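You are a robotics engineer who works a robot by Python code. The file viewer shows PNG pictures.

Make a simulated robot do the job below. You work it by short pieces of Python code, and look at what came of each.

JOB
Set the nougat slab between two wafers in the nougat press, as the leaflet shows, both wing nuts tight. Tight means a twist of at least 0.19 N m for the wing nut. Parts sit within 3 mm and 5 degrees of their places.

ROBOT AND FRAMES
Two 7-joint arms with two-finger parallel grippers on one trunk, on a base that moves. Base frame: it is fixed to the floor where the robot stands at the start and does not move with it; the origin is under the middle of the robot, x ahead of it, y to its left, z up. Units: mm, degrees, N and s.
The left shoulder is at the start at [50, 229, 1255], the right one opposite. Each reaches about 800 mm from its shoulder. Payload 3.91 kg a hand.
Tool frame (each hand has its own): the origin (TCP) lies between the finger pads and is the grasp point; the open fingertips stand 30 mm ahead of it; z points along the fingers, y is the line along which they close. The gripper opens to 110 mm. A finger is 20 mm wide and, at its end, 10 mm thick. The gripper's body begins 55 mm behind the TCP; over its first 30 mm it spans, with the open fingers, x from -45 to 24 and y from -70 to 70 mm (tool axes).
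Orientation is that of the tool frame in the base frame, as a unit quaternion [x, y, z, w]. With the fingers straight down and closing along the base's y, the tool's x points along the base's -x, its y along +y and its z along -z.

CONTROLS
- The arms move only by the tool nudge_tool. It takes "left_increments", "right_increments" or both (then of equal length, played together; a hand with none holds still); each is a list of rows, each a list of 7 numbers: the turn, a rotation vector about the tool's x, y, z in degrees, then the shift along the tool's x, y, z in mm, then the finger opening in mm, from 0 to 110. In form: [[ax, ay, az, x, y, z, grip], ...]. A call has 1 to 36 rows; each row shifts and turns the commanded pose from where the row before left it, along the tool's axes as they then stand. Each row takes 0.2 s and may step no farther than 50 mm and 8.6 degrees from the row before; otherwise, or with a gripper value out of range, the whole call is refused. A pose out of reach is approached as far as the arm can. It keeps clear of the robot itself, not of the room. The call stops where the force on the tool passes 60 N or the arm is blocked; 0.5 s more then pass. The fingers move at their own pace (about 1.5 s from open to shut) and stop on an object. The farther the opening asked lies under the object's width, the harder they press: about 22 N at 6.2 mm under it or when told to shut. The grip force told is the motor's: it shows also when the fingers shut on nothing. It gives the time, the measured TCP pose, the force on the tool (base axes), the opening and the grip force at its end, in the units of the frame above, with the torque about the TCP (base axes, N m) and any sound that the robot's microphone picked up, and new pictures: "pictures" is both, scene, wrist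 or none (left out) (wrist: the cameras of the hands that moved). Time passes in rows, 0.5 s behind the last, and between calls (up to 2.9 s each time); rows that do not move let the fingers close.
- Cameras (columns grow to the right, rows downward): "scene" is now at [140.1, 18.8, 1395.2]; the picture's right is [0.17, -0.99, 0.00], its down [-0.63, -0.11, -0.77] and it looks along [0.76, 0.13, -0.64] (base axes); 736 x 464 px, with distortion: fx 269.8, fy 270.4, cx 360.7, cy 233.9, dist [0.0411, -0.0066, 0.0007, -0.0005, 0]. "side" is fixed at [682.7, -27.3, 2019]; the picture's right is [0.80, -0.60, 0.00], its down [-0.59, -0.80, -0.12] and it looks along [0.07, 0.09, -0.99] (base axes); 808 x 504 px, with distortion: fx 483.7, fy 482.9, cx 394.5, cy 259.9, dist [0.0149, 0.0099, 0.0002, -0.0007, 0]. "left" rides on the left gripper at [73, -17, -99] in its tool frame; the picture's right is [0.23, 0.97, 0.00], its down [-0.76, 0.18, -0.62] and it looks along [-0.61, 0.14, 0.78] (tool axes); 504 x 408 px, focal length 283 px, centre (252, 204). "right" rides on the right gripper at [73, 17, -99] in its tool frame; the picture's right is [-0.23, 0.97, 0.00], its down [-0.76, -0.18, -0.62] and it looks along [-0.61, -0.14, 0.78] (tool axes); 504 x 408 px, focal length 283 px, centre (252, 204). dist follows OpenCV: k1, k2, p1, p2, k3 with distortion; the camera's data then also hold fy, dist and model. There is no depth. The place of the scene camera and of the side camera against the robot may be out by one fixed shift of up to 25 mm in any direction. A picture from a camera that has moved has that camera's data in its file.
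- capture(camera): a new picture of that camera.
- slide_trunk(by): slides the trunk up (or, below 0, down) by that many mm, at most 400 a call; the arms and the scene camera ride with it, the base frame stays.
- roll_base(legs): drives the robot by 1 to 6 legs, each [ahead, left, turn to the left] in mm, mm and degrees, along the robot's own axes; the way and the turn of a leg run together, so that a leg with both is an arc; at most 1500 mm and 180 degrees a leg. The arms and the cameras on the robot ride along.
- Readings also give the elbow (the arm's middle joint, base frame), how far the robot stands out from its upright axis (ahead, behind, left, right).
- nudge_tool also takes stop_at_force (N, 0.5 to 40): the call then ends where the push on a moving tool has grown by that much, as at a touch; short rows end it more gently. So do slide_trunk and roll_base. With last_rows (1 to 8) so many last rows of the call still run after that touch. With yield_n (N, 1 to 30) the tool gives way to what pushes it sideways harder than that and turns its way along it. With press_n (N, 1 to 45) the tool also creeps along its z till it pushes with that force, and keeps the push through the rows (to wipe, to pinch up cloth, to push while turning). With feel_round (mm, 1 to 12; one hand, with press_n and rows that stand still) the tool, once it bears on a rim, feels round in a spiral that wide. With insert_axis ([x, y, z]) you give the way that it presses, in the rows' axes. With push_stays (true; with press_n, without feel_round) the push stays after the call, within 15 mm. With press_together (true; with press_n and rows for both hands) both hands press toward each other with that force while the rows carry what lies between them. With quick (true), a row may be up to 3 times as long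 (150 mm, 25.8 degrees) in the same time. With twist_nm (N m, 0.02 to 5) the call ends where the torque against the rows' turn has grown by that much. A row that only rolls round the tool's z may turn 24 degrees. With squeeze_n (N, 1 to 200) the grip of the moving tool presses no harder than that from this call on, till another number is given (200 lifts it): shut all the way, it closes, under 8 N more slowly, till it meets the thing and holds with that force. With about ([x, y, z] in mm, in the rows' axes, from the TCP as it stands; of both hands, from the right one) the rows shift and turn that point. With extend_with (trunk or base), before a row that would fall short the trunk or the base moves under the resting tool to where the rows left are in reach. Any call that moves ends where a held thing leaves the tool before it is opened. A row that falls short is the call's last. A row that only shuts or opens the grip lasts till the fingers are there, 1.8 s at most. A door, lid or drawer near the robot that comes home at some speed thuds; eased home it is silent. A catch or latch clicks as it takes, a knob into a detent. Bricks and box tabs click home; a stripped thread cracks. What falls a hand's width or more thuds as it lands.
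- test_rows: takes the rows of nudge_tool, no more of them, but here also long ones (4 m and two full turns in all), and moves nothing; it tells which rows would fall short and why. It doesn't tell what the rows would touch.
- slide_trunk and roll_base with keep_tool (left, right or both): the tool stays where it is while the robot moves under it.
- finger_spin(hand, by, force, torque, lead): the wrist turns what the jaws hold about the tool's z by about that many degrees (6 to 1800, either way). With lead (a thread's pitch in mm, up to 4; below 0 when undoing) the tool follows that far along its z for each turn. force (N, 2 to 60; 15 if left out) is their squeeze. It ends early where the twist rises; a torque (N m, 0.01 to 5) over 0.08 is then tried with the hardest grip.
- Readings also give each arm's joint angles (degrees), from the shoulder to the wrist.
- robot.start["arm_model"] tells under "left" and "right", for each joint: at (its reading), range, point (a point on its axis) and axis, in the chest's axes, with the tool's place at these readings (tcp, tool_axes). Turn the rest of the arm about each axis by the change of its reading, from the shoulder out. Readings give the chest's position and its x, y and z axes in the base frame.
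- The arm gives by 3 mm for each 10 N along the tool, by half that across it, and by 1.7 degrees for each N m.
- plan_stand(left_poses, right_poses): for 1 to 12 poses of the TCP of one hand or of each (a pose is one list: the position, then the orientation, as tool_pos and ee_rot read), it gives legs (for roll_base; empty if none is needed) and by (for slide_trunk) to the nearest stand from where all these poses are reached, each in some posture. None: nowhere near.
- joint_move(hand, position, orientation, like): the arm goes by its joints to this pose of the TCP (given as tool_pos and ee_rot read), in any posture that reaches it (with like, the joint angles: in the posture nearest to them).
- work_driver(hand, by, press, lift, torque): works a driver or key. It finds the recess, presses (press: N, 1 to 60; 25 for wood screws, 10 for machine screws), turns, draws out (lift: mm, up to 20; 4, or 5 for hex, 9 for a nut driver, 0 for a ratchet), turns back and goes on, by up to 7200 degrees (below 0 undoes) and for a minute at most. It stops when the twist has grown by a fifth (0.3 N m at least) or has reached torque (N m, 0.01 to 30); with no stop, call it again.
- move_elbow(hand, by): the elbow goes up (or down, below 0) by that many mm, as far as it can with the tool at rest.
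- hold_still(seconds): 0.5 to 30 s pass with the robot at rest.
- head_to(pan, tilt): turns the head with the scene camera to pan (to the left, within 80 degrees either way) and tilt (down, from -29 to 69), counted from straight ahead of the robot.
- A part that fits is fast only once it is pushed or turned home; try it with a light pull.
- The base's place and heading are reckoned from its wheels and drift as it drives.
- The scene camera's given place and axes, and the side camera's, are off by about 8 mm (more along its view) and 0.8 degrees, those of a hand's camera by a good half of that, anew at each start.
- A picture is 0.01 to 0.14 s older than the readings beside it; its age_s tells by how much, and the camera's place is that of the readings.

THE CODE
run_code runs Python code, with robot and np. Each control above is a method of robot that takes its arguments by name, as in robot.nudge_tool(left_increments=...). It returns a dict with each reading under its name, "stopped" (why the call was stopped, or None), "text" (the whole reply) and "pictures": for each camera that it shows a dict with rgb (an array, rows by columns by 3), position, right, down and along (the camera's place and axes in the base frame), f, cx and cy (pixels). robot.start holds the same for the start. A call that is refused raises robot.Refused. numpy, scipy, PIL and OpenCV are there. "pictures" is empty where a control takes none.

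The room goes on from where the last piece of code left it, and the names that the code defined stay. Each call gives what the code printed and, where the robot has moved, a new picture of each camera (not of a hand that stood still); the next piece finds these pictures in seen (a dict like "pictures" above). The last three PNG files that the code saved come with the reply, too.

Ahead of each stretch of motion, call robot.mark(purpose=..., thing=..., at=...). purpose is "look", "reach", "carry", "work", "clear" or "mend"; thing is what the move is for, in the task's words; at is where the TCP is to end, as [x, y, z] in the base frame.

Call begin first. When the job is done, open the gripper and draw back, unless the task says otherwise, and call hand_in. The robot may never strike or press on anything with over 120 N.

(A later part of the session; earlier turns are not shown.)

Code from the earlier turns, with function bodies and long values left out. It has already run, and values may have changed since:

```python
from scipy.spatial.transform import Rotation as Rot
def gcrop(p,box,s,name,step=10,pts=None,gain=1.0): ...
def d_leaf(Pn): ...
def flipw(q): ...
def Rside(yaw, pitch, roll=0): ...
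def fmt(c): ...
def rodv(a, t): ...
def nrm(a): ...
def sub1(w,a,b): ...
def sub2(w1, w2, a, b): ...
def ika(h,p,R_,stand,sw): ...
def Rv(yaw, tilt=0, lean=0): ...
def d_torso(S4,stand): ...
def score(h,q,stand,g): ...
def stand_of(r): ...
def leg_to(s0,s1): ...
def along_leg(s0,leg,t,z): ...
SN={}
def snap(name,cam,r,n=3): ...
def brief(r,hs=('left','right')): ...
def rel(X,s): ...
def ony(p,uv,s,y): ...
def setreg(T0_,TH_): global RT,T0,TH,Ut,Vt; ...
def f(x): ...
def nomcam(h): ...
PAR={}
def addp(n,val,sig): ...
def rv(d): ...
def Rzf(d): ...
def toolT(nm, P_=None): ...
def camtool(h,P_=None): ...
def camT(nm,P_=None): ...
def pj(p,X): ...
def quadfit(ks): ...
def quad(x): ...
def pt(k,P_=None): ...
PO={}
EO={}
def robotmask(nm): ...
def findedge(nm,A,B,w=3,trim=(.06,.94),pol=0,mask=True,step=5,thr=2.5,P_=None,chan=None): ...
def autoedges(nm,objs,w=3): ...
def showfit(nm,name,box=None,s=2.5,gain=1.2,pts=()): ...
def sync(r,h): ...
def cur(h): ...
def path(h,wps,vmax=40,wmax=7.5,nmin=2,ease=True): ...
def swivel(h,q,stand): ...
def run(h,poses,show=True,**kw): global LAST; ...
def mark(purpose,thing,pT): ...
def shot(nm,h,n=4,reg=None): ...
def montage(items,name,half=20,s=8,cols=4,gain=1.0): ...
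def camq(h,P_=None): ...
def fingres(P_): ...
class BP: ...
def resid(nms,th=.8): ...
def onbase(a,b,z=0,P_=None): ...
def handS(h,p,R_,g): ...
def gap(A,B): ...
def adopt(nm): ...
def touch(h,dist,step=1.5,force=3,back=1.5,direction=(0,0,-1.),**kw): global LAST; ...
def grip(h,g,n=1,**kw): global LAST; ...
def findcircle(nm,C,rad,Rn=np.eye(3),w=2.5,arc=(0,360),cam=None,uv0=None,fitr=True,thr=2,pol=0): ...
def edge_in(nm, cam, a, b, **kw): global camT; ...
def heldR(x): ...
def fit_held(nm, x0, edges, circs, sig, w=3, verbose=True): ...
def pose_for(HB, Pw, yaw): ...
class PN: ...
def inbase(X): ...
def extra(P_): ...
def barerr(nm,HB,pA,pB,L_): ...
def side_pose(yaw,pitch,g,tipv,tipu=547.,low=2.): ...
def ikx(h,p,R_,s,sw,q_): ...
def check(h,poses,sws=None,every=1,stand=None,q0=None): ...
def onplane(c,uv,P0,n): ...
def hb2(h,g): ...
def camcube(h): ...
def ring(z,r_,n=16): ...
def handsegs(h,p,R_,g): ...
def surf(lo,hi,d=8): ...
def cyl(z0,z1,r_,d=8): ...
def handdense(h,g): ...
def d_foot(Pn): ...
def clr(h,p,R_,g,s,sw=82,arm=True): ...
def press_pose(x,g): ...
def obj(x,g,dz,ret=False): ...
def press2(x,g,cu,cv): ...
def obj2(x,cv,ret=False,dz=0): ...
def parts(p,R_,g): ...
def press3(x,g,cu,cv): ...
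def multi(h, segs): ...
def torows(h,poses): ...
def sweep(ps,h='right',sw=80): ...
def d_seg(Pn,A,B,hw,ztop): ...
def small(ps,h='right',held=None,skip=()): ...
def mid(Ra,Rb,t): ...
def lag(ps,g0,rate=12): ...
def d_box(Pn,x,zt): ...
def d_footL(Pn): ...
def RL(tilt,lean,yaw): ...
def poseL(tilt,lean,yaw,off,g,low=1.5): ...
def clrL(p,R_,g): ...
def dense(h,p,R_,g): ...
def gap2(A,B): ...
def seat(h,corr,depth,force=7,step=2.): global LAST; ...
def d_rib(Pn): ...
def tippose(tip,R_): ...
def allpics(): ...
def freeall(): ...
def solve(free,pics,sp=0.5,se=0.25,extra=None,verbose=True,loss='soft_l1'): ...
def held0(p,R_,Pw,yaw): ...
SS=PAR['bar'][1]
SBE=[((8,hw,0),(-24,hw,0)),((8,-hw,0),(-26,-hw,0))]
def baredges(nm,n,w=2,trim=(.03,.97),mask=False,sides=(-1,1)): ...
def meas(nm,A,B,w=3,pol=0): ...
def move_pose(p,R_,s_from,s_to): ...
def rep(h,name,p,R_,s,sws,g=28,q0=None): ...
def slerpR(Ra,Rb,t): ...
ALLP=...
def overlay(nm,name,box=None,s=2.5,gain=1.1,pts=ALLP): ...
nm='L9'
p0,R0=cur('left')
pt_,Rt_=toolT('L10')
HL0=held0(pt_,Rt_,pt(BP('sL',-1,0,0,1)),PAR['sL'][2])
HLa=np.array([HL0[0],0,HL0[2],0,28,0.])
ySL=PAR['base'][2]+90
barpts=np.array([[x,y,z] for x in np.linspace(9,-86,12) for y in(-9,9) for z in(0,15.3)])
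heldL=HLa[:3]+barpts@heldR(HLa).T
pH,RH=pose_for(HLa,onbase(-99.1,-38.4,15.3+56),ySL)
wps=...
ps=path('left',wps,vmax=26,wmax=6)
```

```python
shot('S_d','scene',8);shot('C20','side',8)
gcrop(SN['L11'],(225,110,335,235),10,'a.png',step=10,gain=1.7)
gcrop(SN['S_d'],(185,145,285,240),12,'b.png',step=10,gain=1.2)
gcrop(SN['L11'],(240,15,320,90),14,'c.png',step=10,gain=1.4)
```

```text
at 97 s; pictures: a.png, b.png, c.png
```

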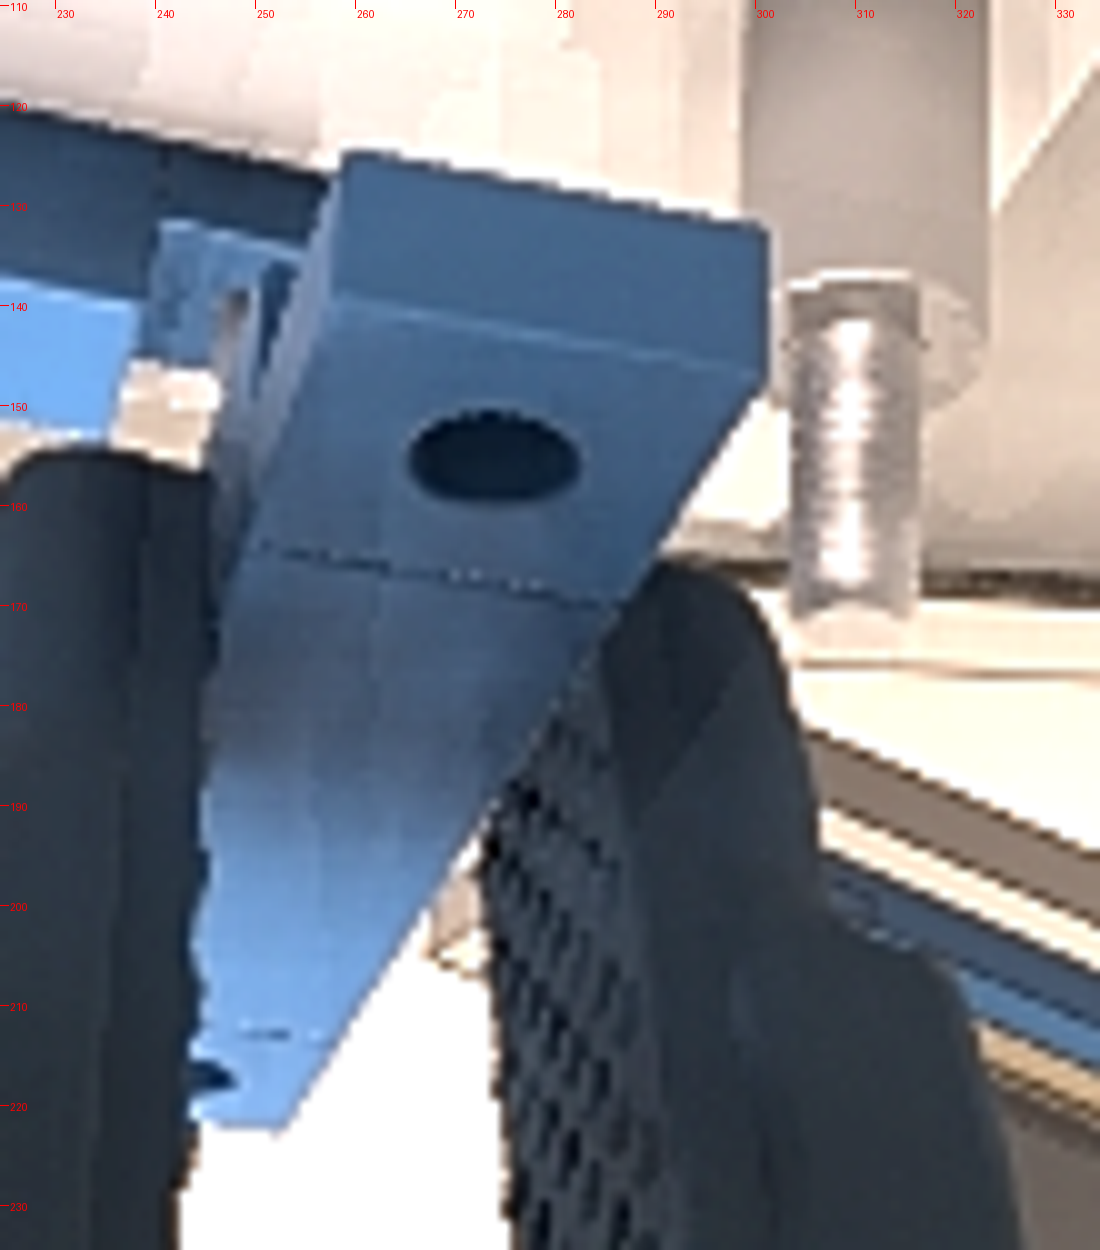

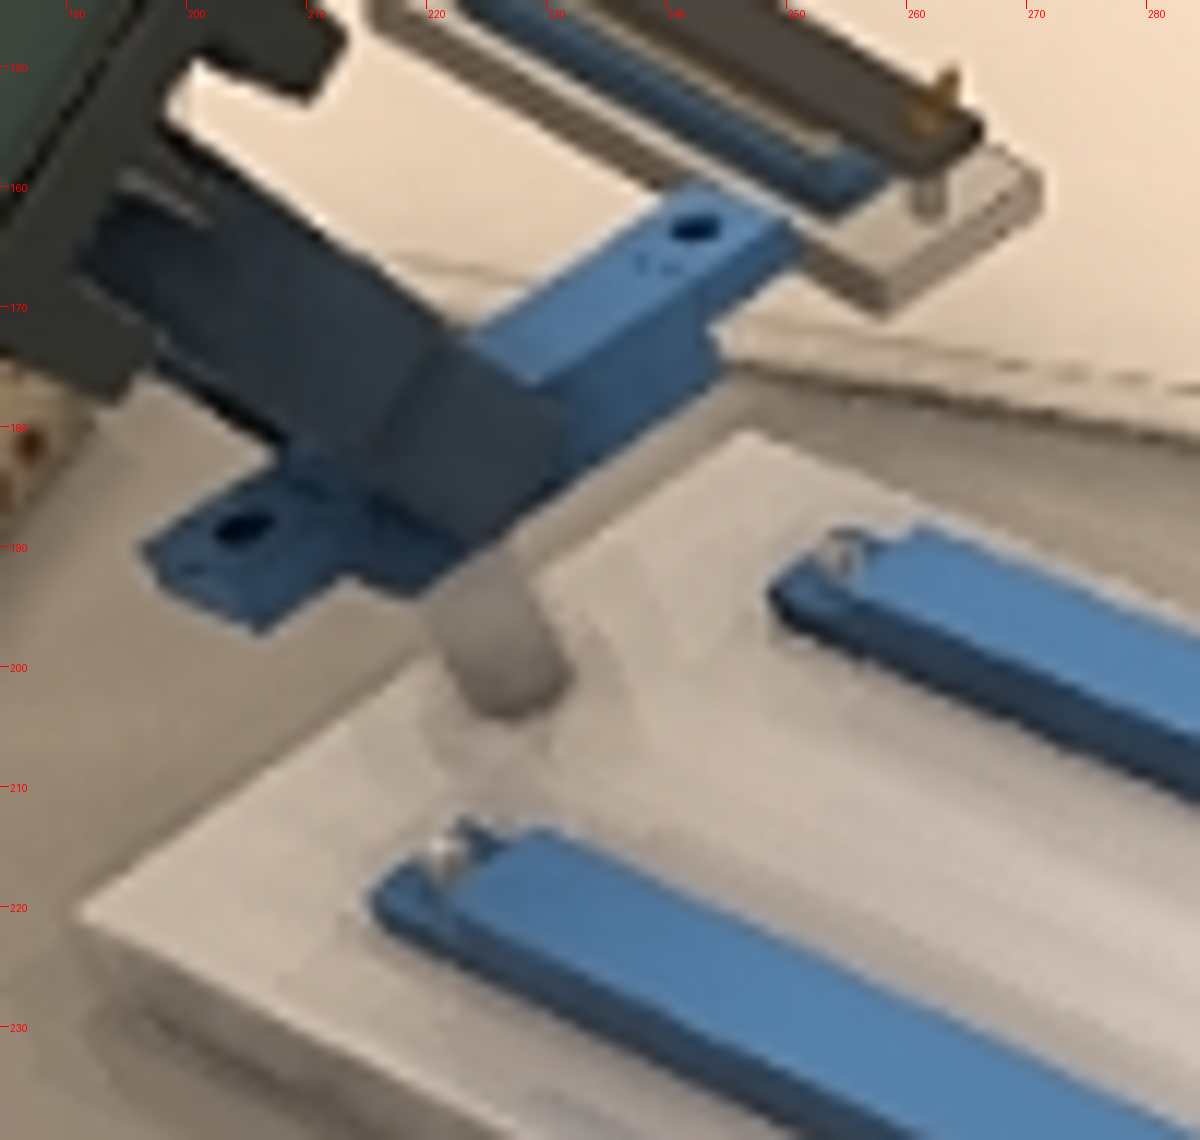

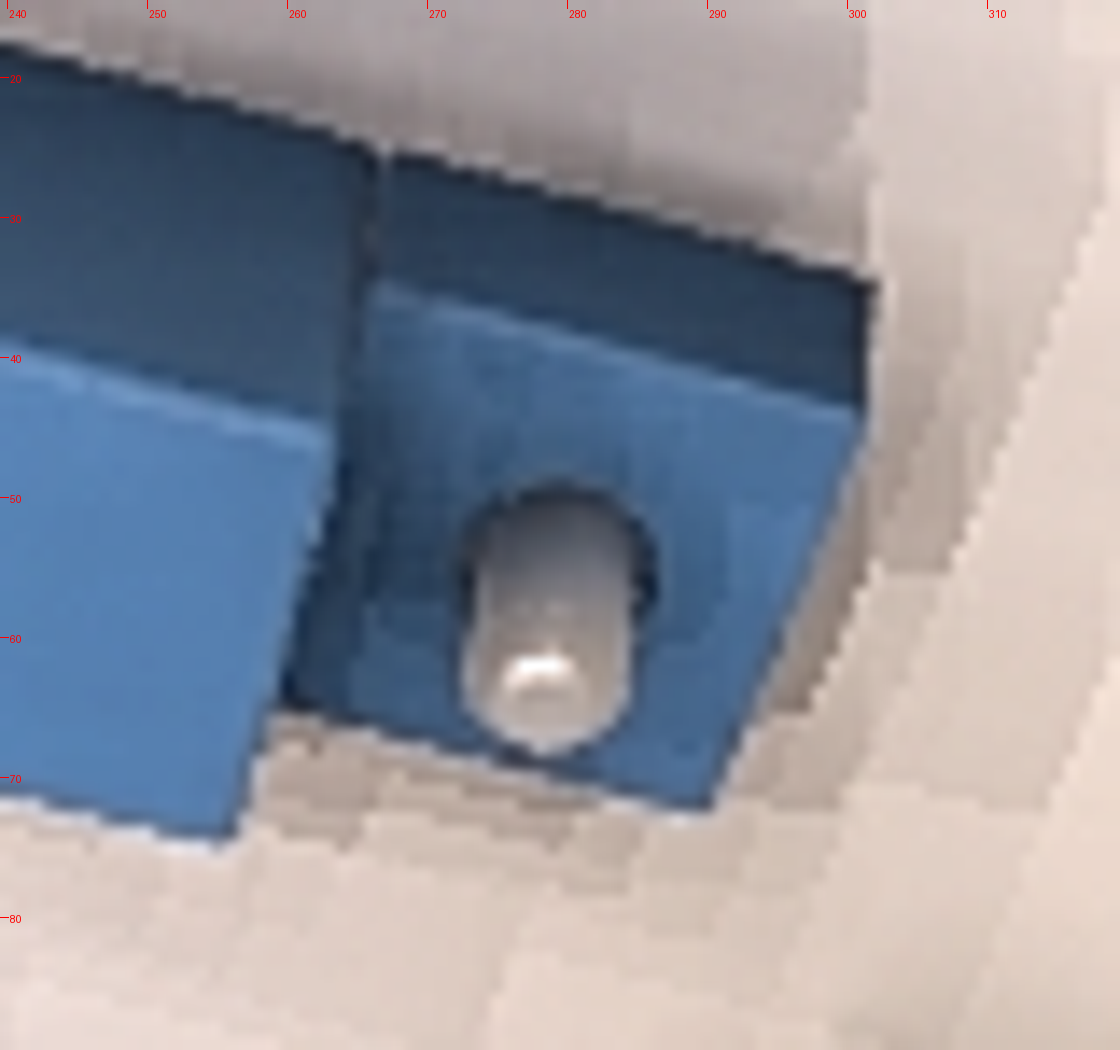

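```python
class HP:
    def __init__(s,nm,par,xyz,far=0): s.k=(nm,par,tuple(xyz),far)
    def __hash__(s): return hash(s.k)
    def __eq__(s,o): return isinstance(o,HP) and s.k==o.k
    def __repr__(s): return 'HP%s'%(s.k[2:],)
    def __call__(s,P_):
        nm,par,xyz,far=s.k;p,R_=toolT(nm,P_);x=P_[par];a=np.array(xyz,float)-[far*P_['bar'][1],0,0]
        return p+R_@(x[:3]+heldR(x)@a)
class OB:
    def __init__(s,*a): s.k=a
    def __hash__(s): return hash(s.k)
    def __eq__(s,o): return isinstance(o,OB) and s.k==o.k
    def __repr__(s): return 'OB%s'%(s.k,)
    def __call__(s,P_): return onbase(*s.k,P_=P_)
addp('hL',[HL0[0],0,HL0[2],0,28,0.],[1.5,.4,1.5,.5,1.5,1.5])
def obsL(nm,sc,first=True,uvh=(274,155.2),uvs=None):
    H=lambda *a,far=0:HP(nm,'hL',a,far)
    o=findcircle(nm,pt(H(0,0,0)),3.6,uv0=uvh,w=1.5);PO.setdefault(nm,{})[H(0,0,0)]=o[0]
    E=[findedge(nm,A,B,w=2.5 if first else 1.5,mask=False,trim=tr,step=3) for A,B,tr in[(H(8.9,-8.9,7.6),H(8.9,8.9,7.6),(.1,.9)),(H(8.9,-8.9,0),H(8.9,8.9,0),(.1,.9)),(H(8.9,8.9,0),H(-8.9,8.9,0,far=1),(.02,.17)),(H(8.9,8.9,0),H(-8.9,8.9,0,far=1),(.62,.97)),(H(8.9,-8.9,0),H(-8.9,-8.9,0,far=1),(.02,.2))]]
    print([0 if e is None else len(e[2]) for e in E])
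    PO[nm][H(-8.9,8.9,0,far=1)]=(252.7,222.5)
    EO[nm]=[e for e in E if e]+autoedges(nm,['base','plate','noug'],3)+baredges(nm,'b1p',2.5,mask=True,trim=(.05,.8))+baredges(nm,'b2p',2.5,mask=True)
    if sc:
        PO[sc]={}
        for k,u0 in zip([H(0,0,0),H(0,0,0,far=1)],uvs):
            o=findcircle(sc,pt(k),3.6,uv0=u0,w=1.);PO[sc][k]=o[0]
        EO[sc]=autoedges(sc,['base','plate','wF','wN'],2)+baredges(sc,'b1p',1.5,trim=(.2,.9))+baredges(sc,'b2p',1.5,trim=(.2,.9))
PO['L11']={PN(-1,-1,1):(278.2,64.8),PN(-1,0,2):(309.7,172)}
EO['L11']=autoedges('L11',['base','plate','noug'],4)
solve(['n_L11'],['L11'],verbose=['n_L11'])
for it in range(2):
    obsL('L11','S_d',it==0,uvs=[(204.7,188.2),(242.5,163.3)])
    solve(['n_L11','n_S_d','hL'],['L11','S_d'],verbose=['n_L11','n_S_d','hL'])
resid(['L11','S_d'],.3)
barerr('L11',PAR['hL'],PN(-1,-1,1),PN(-1,1,1),PAR['bar'][1])
showfit('L11','a.png',(180,0,420,240),5,1.4);showfit('S_d','b.png',(185,145,385,300),6)
```

```text
cost 112.0 n 84
n_L11 [-3.73 -1.74 -0.33  0.52 -0.38 -0.05] +- [1.4  0.47 0.77 0.07 0.25 0.08]
[12, 8, 7, 8, 6]
cost 67.4 n 365
n_L11 [-1.62 -1.41 -0.97  0.57  0.03 -0.02] +- [0.38 0.23 0.41 0.06 0.07 0.06]
n_S_d [ 0.2   0.78  0.16 -0.08  0.   -0.01] +- [0.24 0.36 0.31 0.04 0.04 0.03]
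hL [21.81  0.36 13.56  0.1  28.17  0.74] +- [0.21 0.11 0.48 0.19 0.31 0.63]
[12, 9, 6, 8, 7]
cost 66.2 n 364
n_L11 [-1.51 -1.39 -1.03  0.57  0.03 -0.02] +- [0.38 0.23 0.41 0.06 0.07 0.06]
n_S_d [ 0.19  0.75  0.18 -0.08  0.   -0.01] +- [0.24 0.36 0.31 0.04 0.04 0.03]
hL [21.78  0.37 13.59  0.07 28.2   0.85] +- [0.21 0.11 0.5  0.2  0.29 0.64]
L11 {PN(-1, -1, 1): [-0.4, 5.0], PN(-1, 0, 2): [0.6, 3.0], HP((0, 0, 0), 0): [-0.4, -0.1], HP((-8.9, 8.9, 0), 1): [0.2, 0.4]} [-0.07, 0.14, -0.04, -0.01, 0.1, -0.25, -0.05, 0.17, 0.05]
S_d {HP((0, 0, 0), 0): [0.4, 1.5], HP((0, 0, 0), 1): [0.8, 1.4]} [0.04, 0.01, 0.01, -0.06, -0.07, -0.03, 0.06, -0.11, 0.02, -0.03, -0.0, 0.04, 0.05, 0.03, -0.09, 0.09]
near hole - pin [-0.4  -3.24 54.42] far hole - pin [-0.17 -3.26 54.  ]
at 97 s; pictures: a.png, b.png
```

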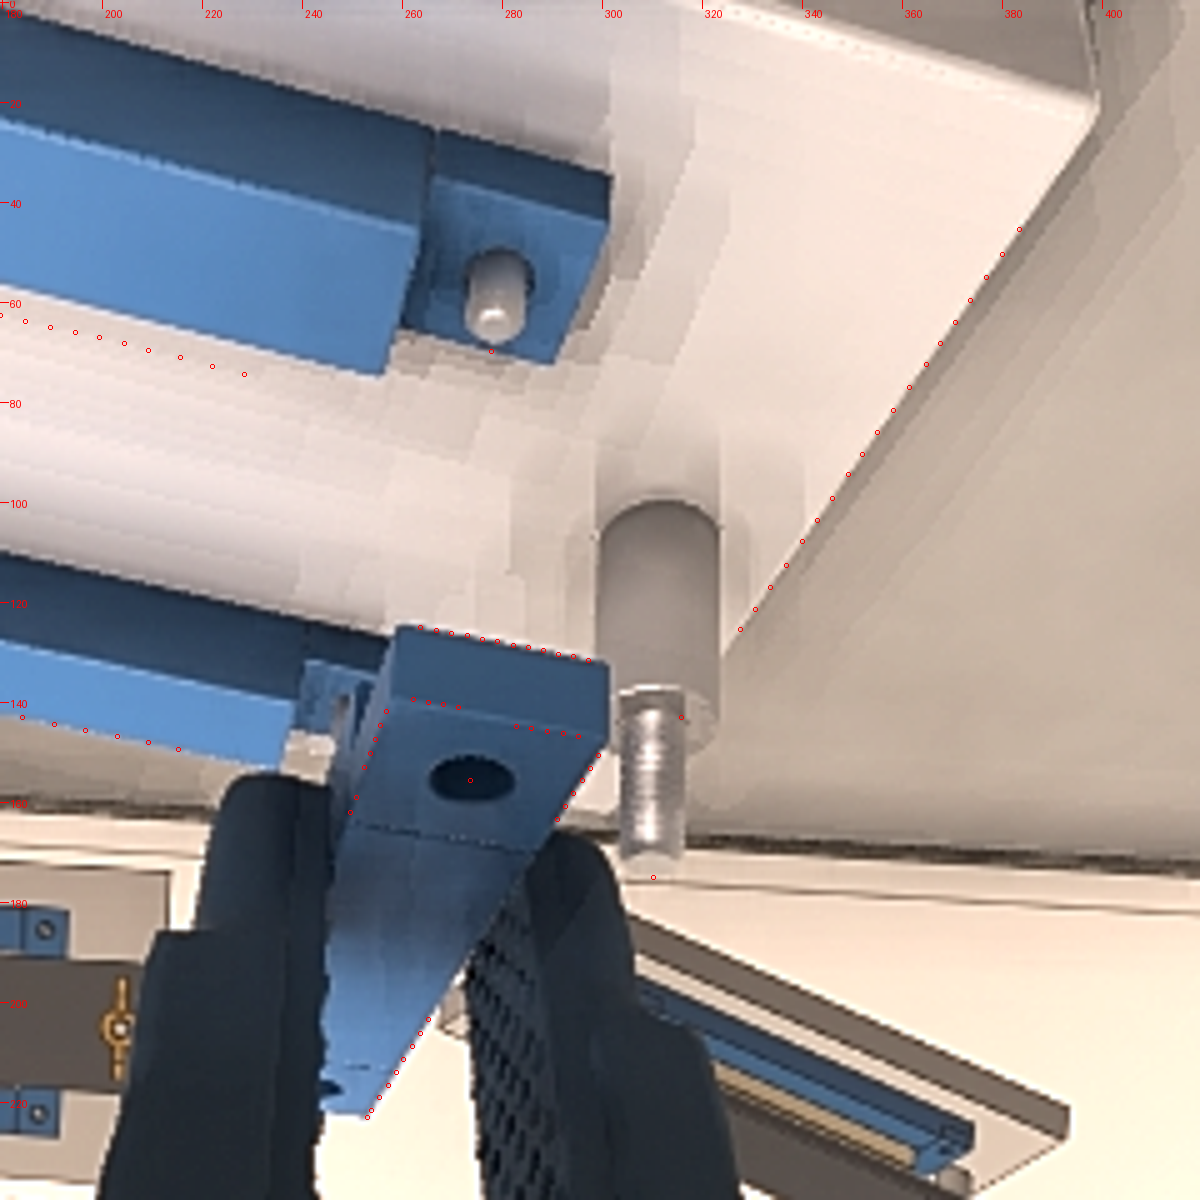

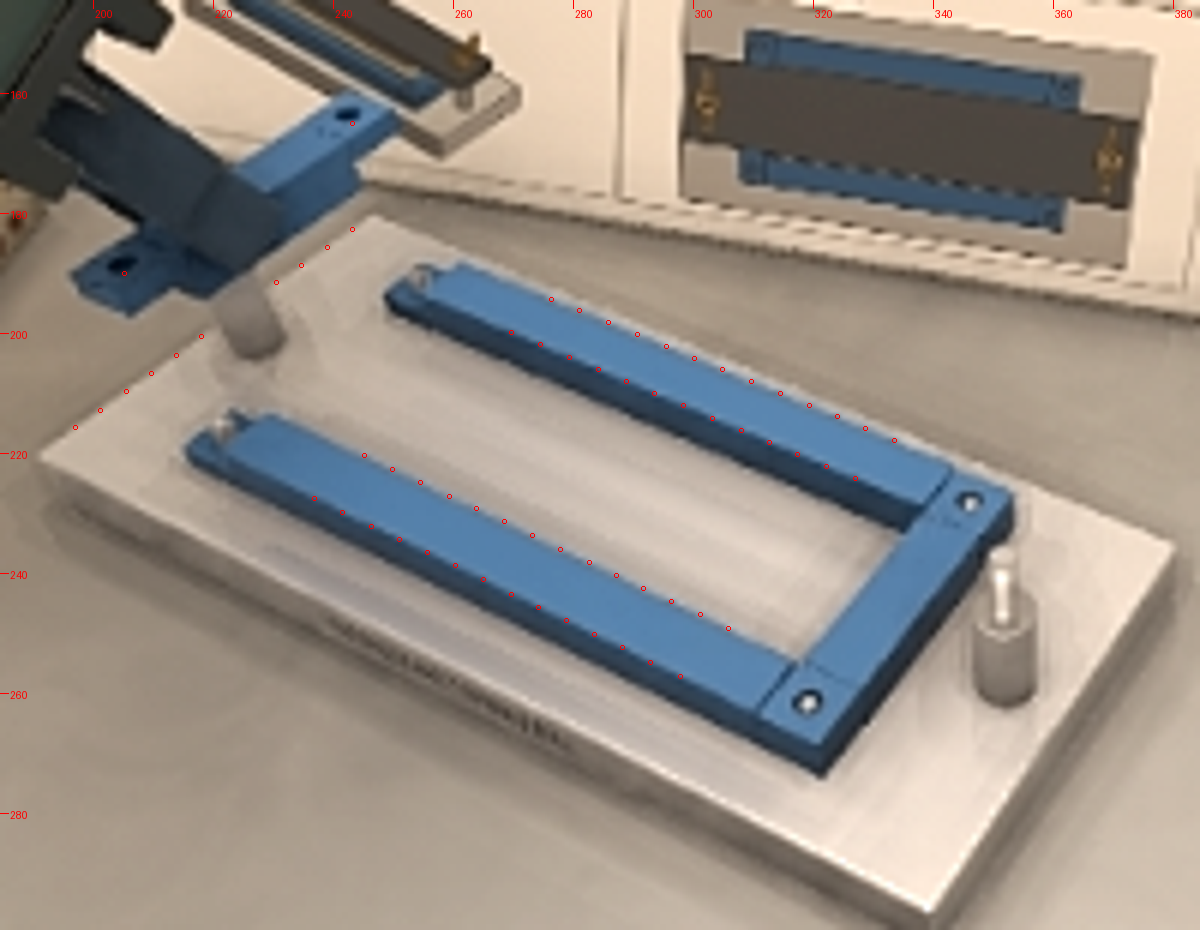

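```python
PAR['n_L11']=np.zeros(6);PAR['n_S_d']=np.zeros(6)
PO['L11']={PN(-1,-1,1):(278.2,64.8),PN(-1,0,2):(309.7,172),'NL':(398.5,23),'leafBL':(447,176),'leafBR':(52.5,155),'plH1':(15,160)}
EO['L11']=[]
solve(['n_L11'],['L11'],verbose=['n_L11']);resid(['L11'],.3)
def obsL(nm,sc,first=True,uvh=(274,155.2),uvs=None):
    H=lambda *a,far=0:HP(nm,'hL',a,far)
    o=findcircle(nm,pt(H(0,0,0)),3.6,uv0=uvh,w=1.5);PO.setdefault(nm,{})[H(0,0,0)]=o[0]
    E=[findedge(nm,A,B,w=2.5 if first else 1.5,mask=False,trim=tr,step=3) for A,B,tr in[(H(8.9,-8.9,7.6),H(8.9,8.9,7.6),(.1,.9)),(H(8.9,-8.9,0),H(8.9,8.9,0),(.1,.9)),(H(8.9,8.9,0),H(-8.9,8.9,0,far=1),(.02,.17)),(H(8.9,8.9,0),H(-8.9,8.9,0,far=1),(.62,.97)),(H(8.9,-8.9,0),H(-8.9,-8.9,0,far=1),(.02,.2))]]
    PO[nm][H(-8.9,8.9,0,far=1)]=(252.7,222.5)
    E2=[findedge(nm,'NL','FL',w=2.5,trim=(.05,.55))]
    for n in('b1p','b2p'):
        E2+=[findedge(nm,BP(n,-1,1,b_,z_,'base'),BP(n,1,-1,b_,z_,'base'),2.5,mask=True,trim=(.03,.97),thr=8) for b_,z_ in((1,1),(-1,1),(-1,0))]
    print([0 if e is None else len(e[2]) for e in E+E2])
    EO[nm]=[e for e in E+E2 if e]
    if sc:
        PO[sc]={}
        for k,u0 in zip([H(0,0,0),H(0,0,0,far=1)],uvs):
            o=findcircle(sc,pt(k),3.6,uv0=u0,w=1.);PO[sc][k]=o[0]
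        EO[sc]=autoedges(sc,['base','plate','wF','wN'],2)+baredges(sc,'b1p',1.5,trim=(.2,.9))+baredges(sc,'b2p',1.5,trim=(.2,.9))
for it in range(2):
    obsL('L11','S_d',it==0,uvs=[(204.7,188.2),(242.5,163.3)])
    solve(['n_L11','n_S_d','hL'],['L11','S_d'],verbose=['n_L11','n_S_d','hL'])
resid(['L11','S_d'],.3)
barerr('L11',PAR['hL'],PN(-1,-1,1),PN(-1,1,1),PAR['bar'][1])
showfit('L11','a.png',(0,0,420,240),3.5,1.4)
print(inbase(np.r_[PAR['b1p'][:2],882]),inbase(np.r_[PAR['b2p'][:2],882]))
```

```text
cost 7.3 n 18
n_L11 [ 0.51 -0.   -0.01 -0.09 -0.06  0.01] +- [0.3  0.27 0.35 0.09 0.09 0.06]
L11 {PN(-1, 0, 2): [0.7, 0.1], 'NL': [-0.4, -0.3], 'leafBL': [-1.0, -0.1], 'leafBR': [-1.1, 0.9], 'plH1': [0.6, 0.3]} []
[12, 9, 6, 8, 7, 20, 40, 0, 0, 40, 0, 0]
cost 32.5 n 374
n_L11 [ 0.84 -0.21 -0.27 -0.12 -0.03  0.05] +- [0.21 0.26 0.27 0.08 0.06 0.06]
n_S_d [ 0.11  0.71  0.02 -0.07 -0.02 -0.01] +- [0.23 0.35 0.29 0.03 0.04 0.03]
hL [21.83  0.36 13.54  0.08 28.21  0.77] +- [0.22 0.11 0.51 0.2  0.28 0.65]
[12, 8, 6, 8, 7, 20, 40, 0, 0, 40, 0, 0]
cost 30.9 n 374
n_L11 [ 0.83 -0.22 -0.26 -0.12 -0.03  0.05] +- [0.21 0.26 0.27 0.08 0.06 0.06]
n_S_d [ 0.1   0.7   0.03 -0.07 -0.02 -0.02] +- [0.24 0.35 0.29 0.03 0.04 0.03]
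hL [21.82  0.37 13.56  0.08 28.21  0.8 ] +- [0.22 0.11 0.52 0.2  0.28 0.65]
L11 {PN(-1, -1, 1): [0.9, 0.0], PN(-1, 0, 2): [1.3, 0.4], 'NL': [0.6, -0.3], 'leafBL': [-0.6, 0.2], 'leafBR': [-1.2, 1.0], 'plH1': [0.5, 0.4], HP((0, 0, 0), 0): [-0.4, -0.2], HP((-8.9, 8.9, 0), 1): [0.3, 0.4]} [-0.13, 0.19, -0.05, -0.01, 0.1, 0.08, 0.08, -0.07]
S_d {HP((0, 0, 0), 0): [1.1, 0.1], HP((0, 0, 0), 1): [1.3, 0.2]} [0.03, 0.01, -0.02, -0.03, -0.07, -0.02, 0.06, -0.11, 0.01, -0.02, 0.01, 0.03, 0.05, 0.05, -0.08, 0.1]
near hole - pin [-1.16 -0.89 55.18] far hole - pin [-1.02 -0.9  54.78]
[ 0.1  38.54 -0.05] [  0.01 -37.92  -0.05]
at 97 s; pictures: a.png
```

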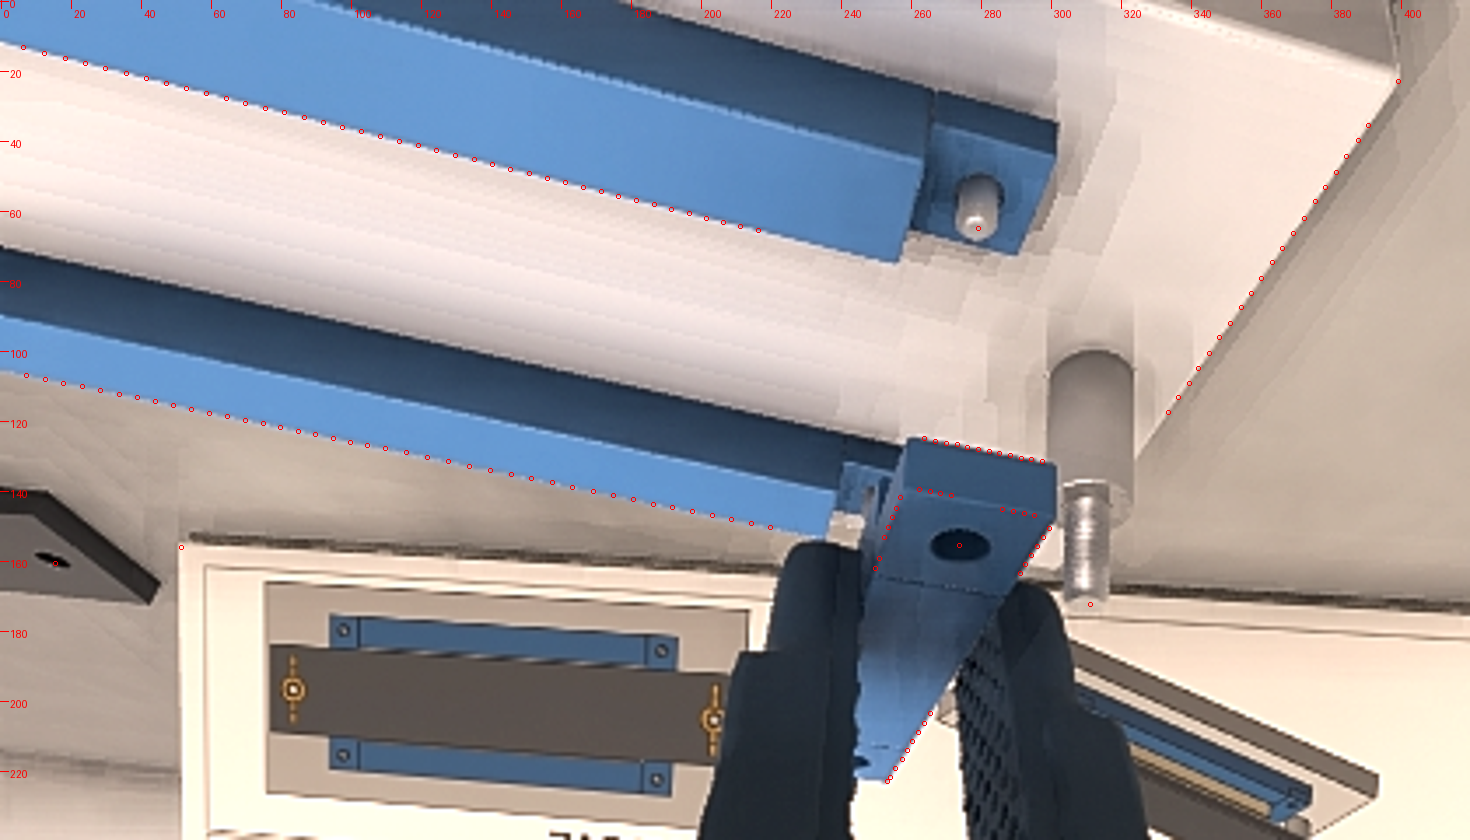

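```python
addp('bd',[8.85,8.9,7.6],[.25,.3,.4])
class HQ:
    # point on a held short bar: ex (end sign), sy (side), lap (0 top, 1 lap bottom), far
    def __init__(s,nm,par,ex,sy,lap,far=0): s.k=(nm,par,ex,sy,lap,far)
    def __hash__(s): return hash(s.k)
    def __eq__(s,o): return isinstance(o,HQ) and s.k==o.k
    def __repr__(s): return 'HQ%s'%(s.k[2:],)
    def __call__(s,P_):
        nm,par,ex,sy,lap,far=s.k;d=P_['bd'];a=np.array([ex*d[1]-far*P_['bar'][1],sy*d[0],lap*d[2]])
        if par is None:
            x=P_['sL'];R_=Rv(x[2]);return np.array([x[0],x[1],P_['zt'][0]+P_['bar'][3]])+R_@(a+[P_['bar'][1]/2,0,0])
        p,R_=toolT(nm,P_);x=P_[par];return p+R_@(x[:3]+heldR(x)@a)
def baredgesH(nm,par,w=2,full=False):
    H=lambda *a,far=0:HQ(nm,par,*a,far)
    L=[(H(1,-1,1),H(1,1,1),(.1,.9)),(H(1,-1,0),H(1,1,0),(.1,.9)),(H(1,1,0),H(-1,1,0,far=1),(.02,.17)),(H(1,1,0),H(-1,1,0,far=1),(.62,.97)),(H(1,-1,0),H(-1,-1,0,far=1),(.02,.2)),(H(1,-1,0),H(1,-1,1),(.1,.9)),(H(1,1,0),H(1,1,1),(.1,.9))]
    E=[findedge(nm,A,B,w=w,mask=False,trim=tr,step=3) for A,B,tr in L];print(nm,[0 if e is None else len(e[2]) for e in E]);return [e for e in E if e]
EO['L11']=[e for e in EO['L11'] if not isinstance(e[0],HP)]+baredgesH('L11','hL')
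for k in [k for k in PO['L11'] if isinstance(k,HP) and k.k[3]==1]: del PO['L11'][k]
PO['L11'][HQ('L11','hL',-1,1,0,1)]=(252.7,222.5)
EO['L9']=[e for e in EO['L9'] if not isinstance(e[0],HQ)]+baredgesH('L9',None)
EO['L8']=[e for e in EO['L8'] if isinstance(e[0],str)]+baredgesH('L8',None)
PL=['L11','S_d','L9','L8','L7','L6','L3','L2']
solve(['hL','bd','sL']+['n_'+k for k in PL],PL,sp=.25,verbose=['n_L11','n_S_d','n_L9','hL','bd','sL'])
resid(['L11','S_d','L9'],.3)
barerr('L11',PAR['hL'],PN(-1,-1,1),PN(-1,1,1),PAR['bar'][1])
pt_,Rt_=toolT('L9');print(held0(pt_,Rt_,pt(BP('sL',-1,0,0,1)),PAR['sL'][2]))
```

```text
L11 [12, 9, 6, 8, 7, 4, 5]
L9 [12, 11, 7, 8, 8, 5, 5]
L8 [9, 9, 6, 7, 7, 3, 3]
cost 175.5 n 960
hL [22.55  0.07 12.06 -0.2  28.48  1.58] +- [0.22 0.09 0.43 0.15 0.23 0.5 ]
bd [8.85 8.92 7.41] +- [0.04 0.13 0.07]
sL [320.98 -56.21  -0.47] +- [0.17 0.13 0.08]
n_L11 [ 0.77  0.   -0.36 -0.17 -0.08  0.04] +- [0.19 0.25 0.27 0.08 0.08 0.05]
n_S_d [ 0.2   1.11  0.26 -0.11  0.01 -0.04] +- [0.23 0.33 0.28 0.03 0.04 0.03]
n_L9 [ 0.4   0.21 -0.27  0.07 -0.05  0.03] +- [0.18 0.1  0.19 0.09 0.07 0.06]
L11 {PN(-1, -1, 1): [0.6, 0.0], PN(-1, 0, 2): [1.0, 0.5], 'NL': [0.4, -0.2], 'leafBL': [-0.6, 0.3], 'leafBR': [-1.2, 0.7], 'plH1': [0.5, 0.1], HP((0, 0, 0), 0): [-0.4, -0.1], HQ(-1, 1, 0, 1): [0.3, 0.3]} [0.18, 0.14, -0.1, -0.08, 0.22, -0.11, 0.02, 0.2, 0.13, -0.04]
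S_d {HP((0, 0, 0), 1): [0.6, 0.3]} [0.08, -0.02, 0.02, -0.03, -0.06, -0.04, 0.06, -0.15, 0.03, -0.06, -0.01, -0.03, 0.04, 0.03, -0.07, 0.1]
L9 {'leafBL': [0.2, -0.8], BP('sL', -1, 0, 0, 1): [-0.1, -0.5]} [-0.01, 0.08, 0.18, 0.06, -0.18, 0.46, 0.71, -0.07]
near hole - pin [-1.06 -2.26 56.05] far hole - pin [-1.01 -2.28 55.35]
[21.68  1.29 11.63 -2.3  27.83 10.25]
at 97 s; pictures: none, as the robot has not moved
```

```python
adopt('L11')
HLm=PAR['hL'].copy();HLm[5]=0.9;HLm[3]=-.1;HLm[4]=28.35
pS,RS=pose_for(HLm,onbase(-99.0,-38.4,15.3+10.5),ySL);p0,R0=cur('left');print(pS-p0)
ps=path('left',[(np.r_[pS[:2],p0[2]-12],RS),(pS,RS)],vmax=13,wmax=3)
small(ps,'left');check('left',ps)
r=run('left',ps)
shot('L12','left');shot('S_e','scene',8)
gcrop(SN['L12'],(200,90,380,250),6.5,'a.png',step=10,gain=1.5)
gcrop(SN['S_e'],(195,165,285,240),13,'b.png',step=10,gain=1.2)
```

```text
adopt shift [-0.9   1.19 -0.82] [0.16 0.01 0.15]
[  1.76  -1.85 -45.19]
small {'studL': (14, 2)}
 sw 50.0 rows 5 margin (16, 6) D 360 qend [ 41.  45. -29. 116.  58. -94.  14.] {'fing.table': (38, 4)}
t 98.3 stopped None stand [-245.9 -642.6   17.9 1105.3]
left tcpT [ 148.3 -278.2  929.1] q [41.3, 46.0, -29.0, 115.8, 58.9, -93.2, 13.8] elbowT [-183. -157.  946.] open 17.1 gf 22.1 F [-0.4, 1.2, -0.2] M [-0.01, 0.0, 0.0]
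["left joints allow a turn about the tool's z of: [190.0, -170.0]", 'stops so far: 1']
   err [ 1.9 -0.8 -0.1] [-0.47 -0.17 -0.38] swivel 52.0
at 98 s; pictures: scene, left, side, a.png, b.png
```

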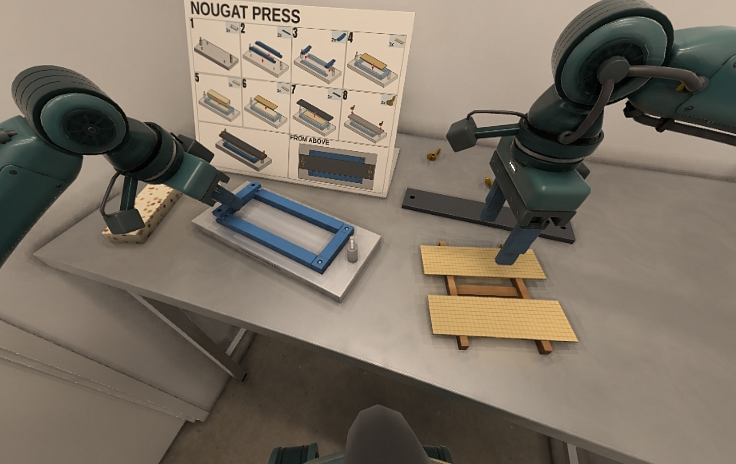

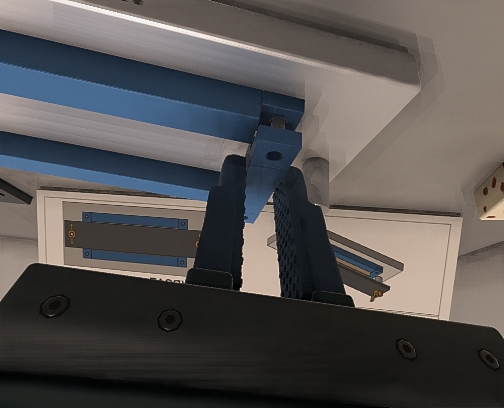

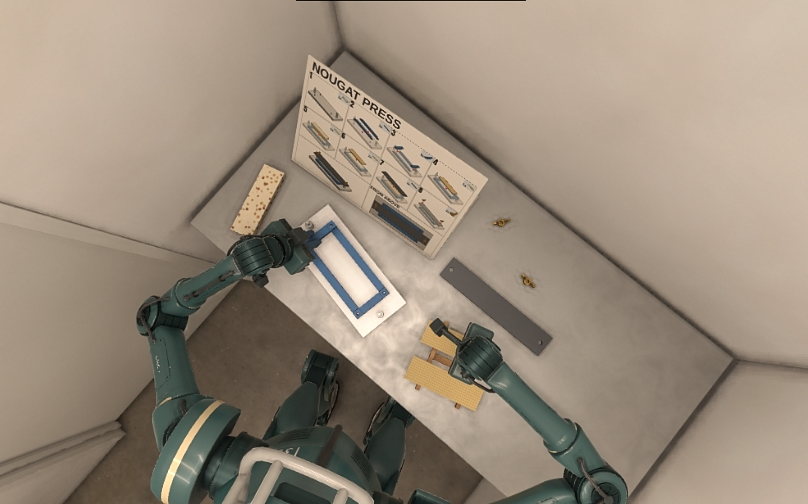

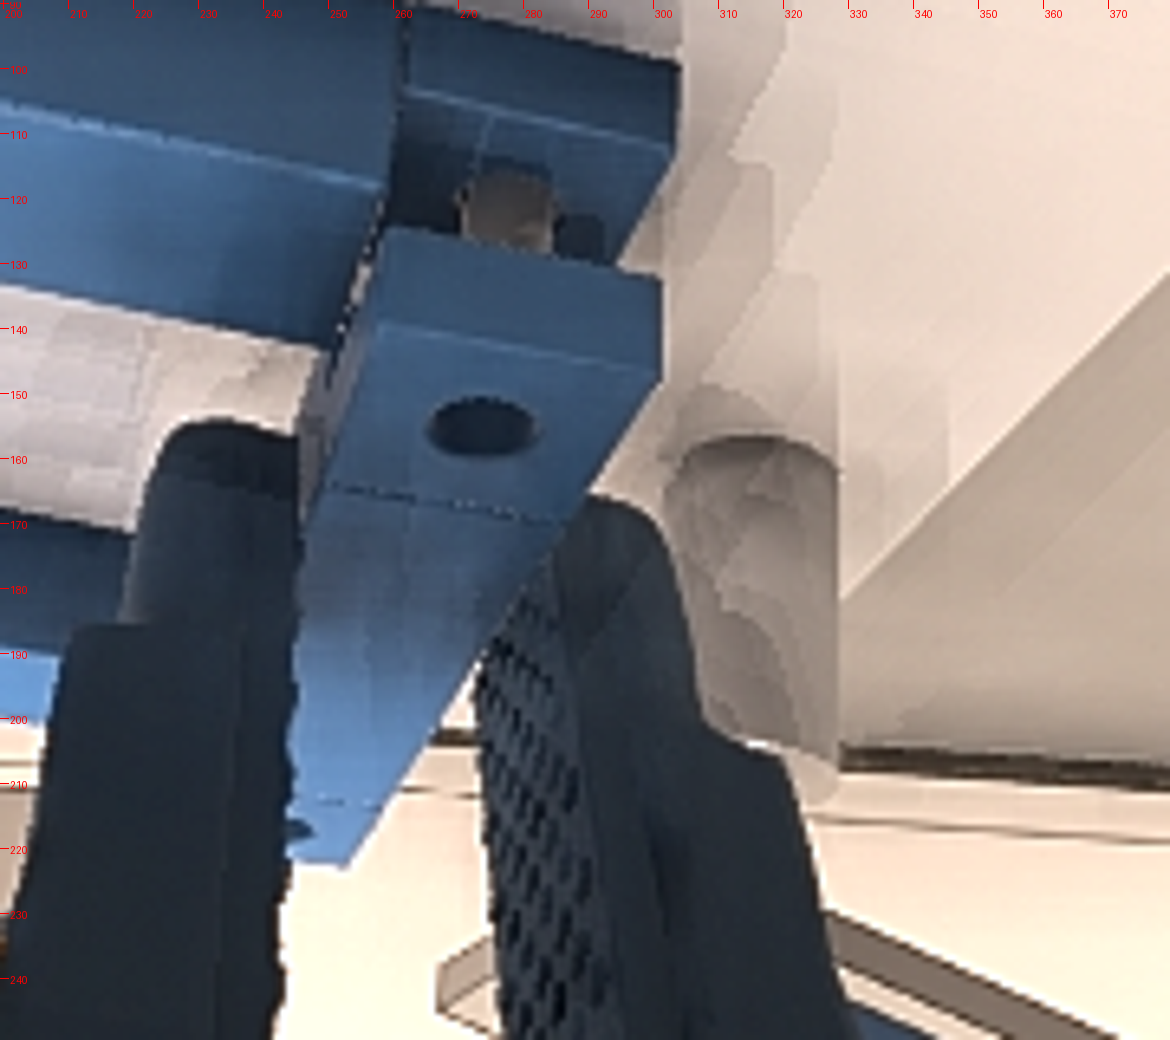

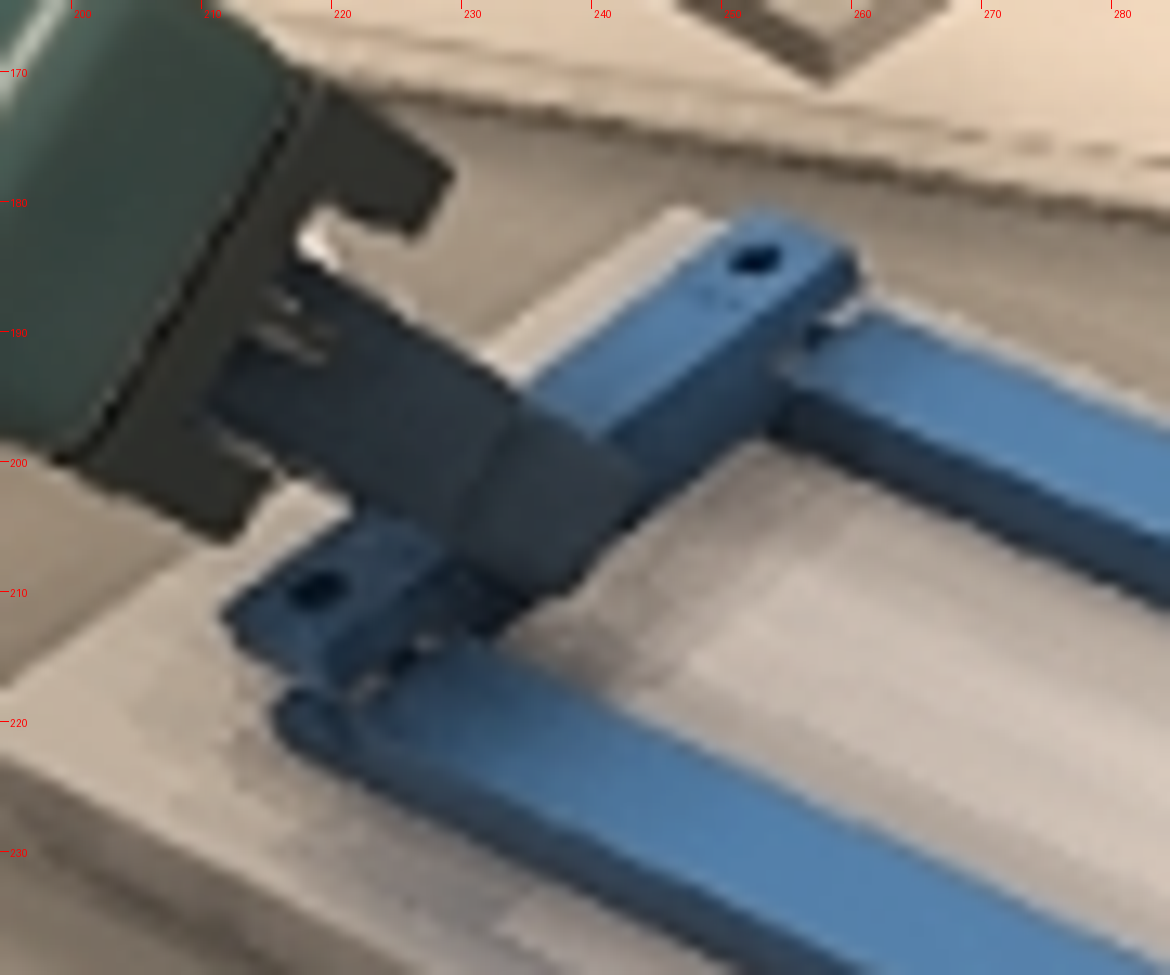

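```python
nm='L12';sc='S_e'
PO[nm]={'NL':(421.5,88),'leafBL':(462,217.5),'leafBR':(38,191)}
overlay(nm,'a.png',(0,0,504,260),3,gain=1.3,pts=ALLP+[OB(-108,-47.3,0),OB(-108,-47.3,7.6),OB(-89.6,-47.3,15.3),OB(-89.6,-29.5,15.3),OB(-99,-38.4,7.6)])
H=lambda *a,far=0:HP(nm,'hL',a,far)
PO[sc]={}
for k,u0 in zip([H(0,0,0),H(0,0,0,far=1)],[(218.9,209.7),(252.6,184.3)]):
    o=findcircle(sc,pt(k),3.6,uv0=u0,w=1.);PO[sc][k]=o[0];print(o,pj(camT(sc),pt(k)))
for s_ in('S_d','S_e','S_c'): print(s_,camT(s_)['position'],pj(camT(s_),np.array([pt(PN(-1,-1,1)),pt(PN(-1,1,1))])))
gcrop(SN['S_d'],(210,180,270,230),18,'b.png',step=5,gain=1.2,pts=pj(camT('S_d'),np.array([pt(PN(-1,-1,1)),pt(PN(-1,1,1)),pt(OB(-108,-47.3,0)),pt(OB(-108,-47.3,7.6)),pt(OB(-108,29.5,7.6)),pt(OB(-89.6,47.3,15.3)),pt(OB(-89.6,-29.5,15.3))])))
```

```text
((np.float64(218.95), np.float64(209.97)), np.float64(3.33), 0.09, 38) [[219.4  209.65]]
((np.float64(252.62), np.float64(184.51)), np.float64(3.35), 0.01, 48) [[253.36 184.46]]
S_d [-108.78 -593.   1218.18] [[220.91 214.71]
 [254.06 189.31]]
S_e [-109.22 -593.92 1217.91] [[221.03 214.67]
 [254.15 189.32]]
S_c [-108.96 -593.25 1210.43] [[219.36 211.56]
 [253.05 186.21]]
at 98 s; pictures: a.png, b.png
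```

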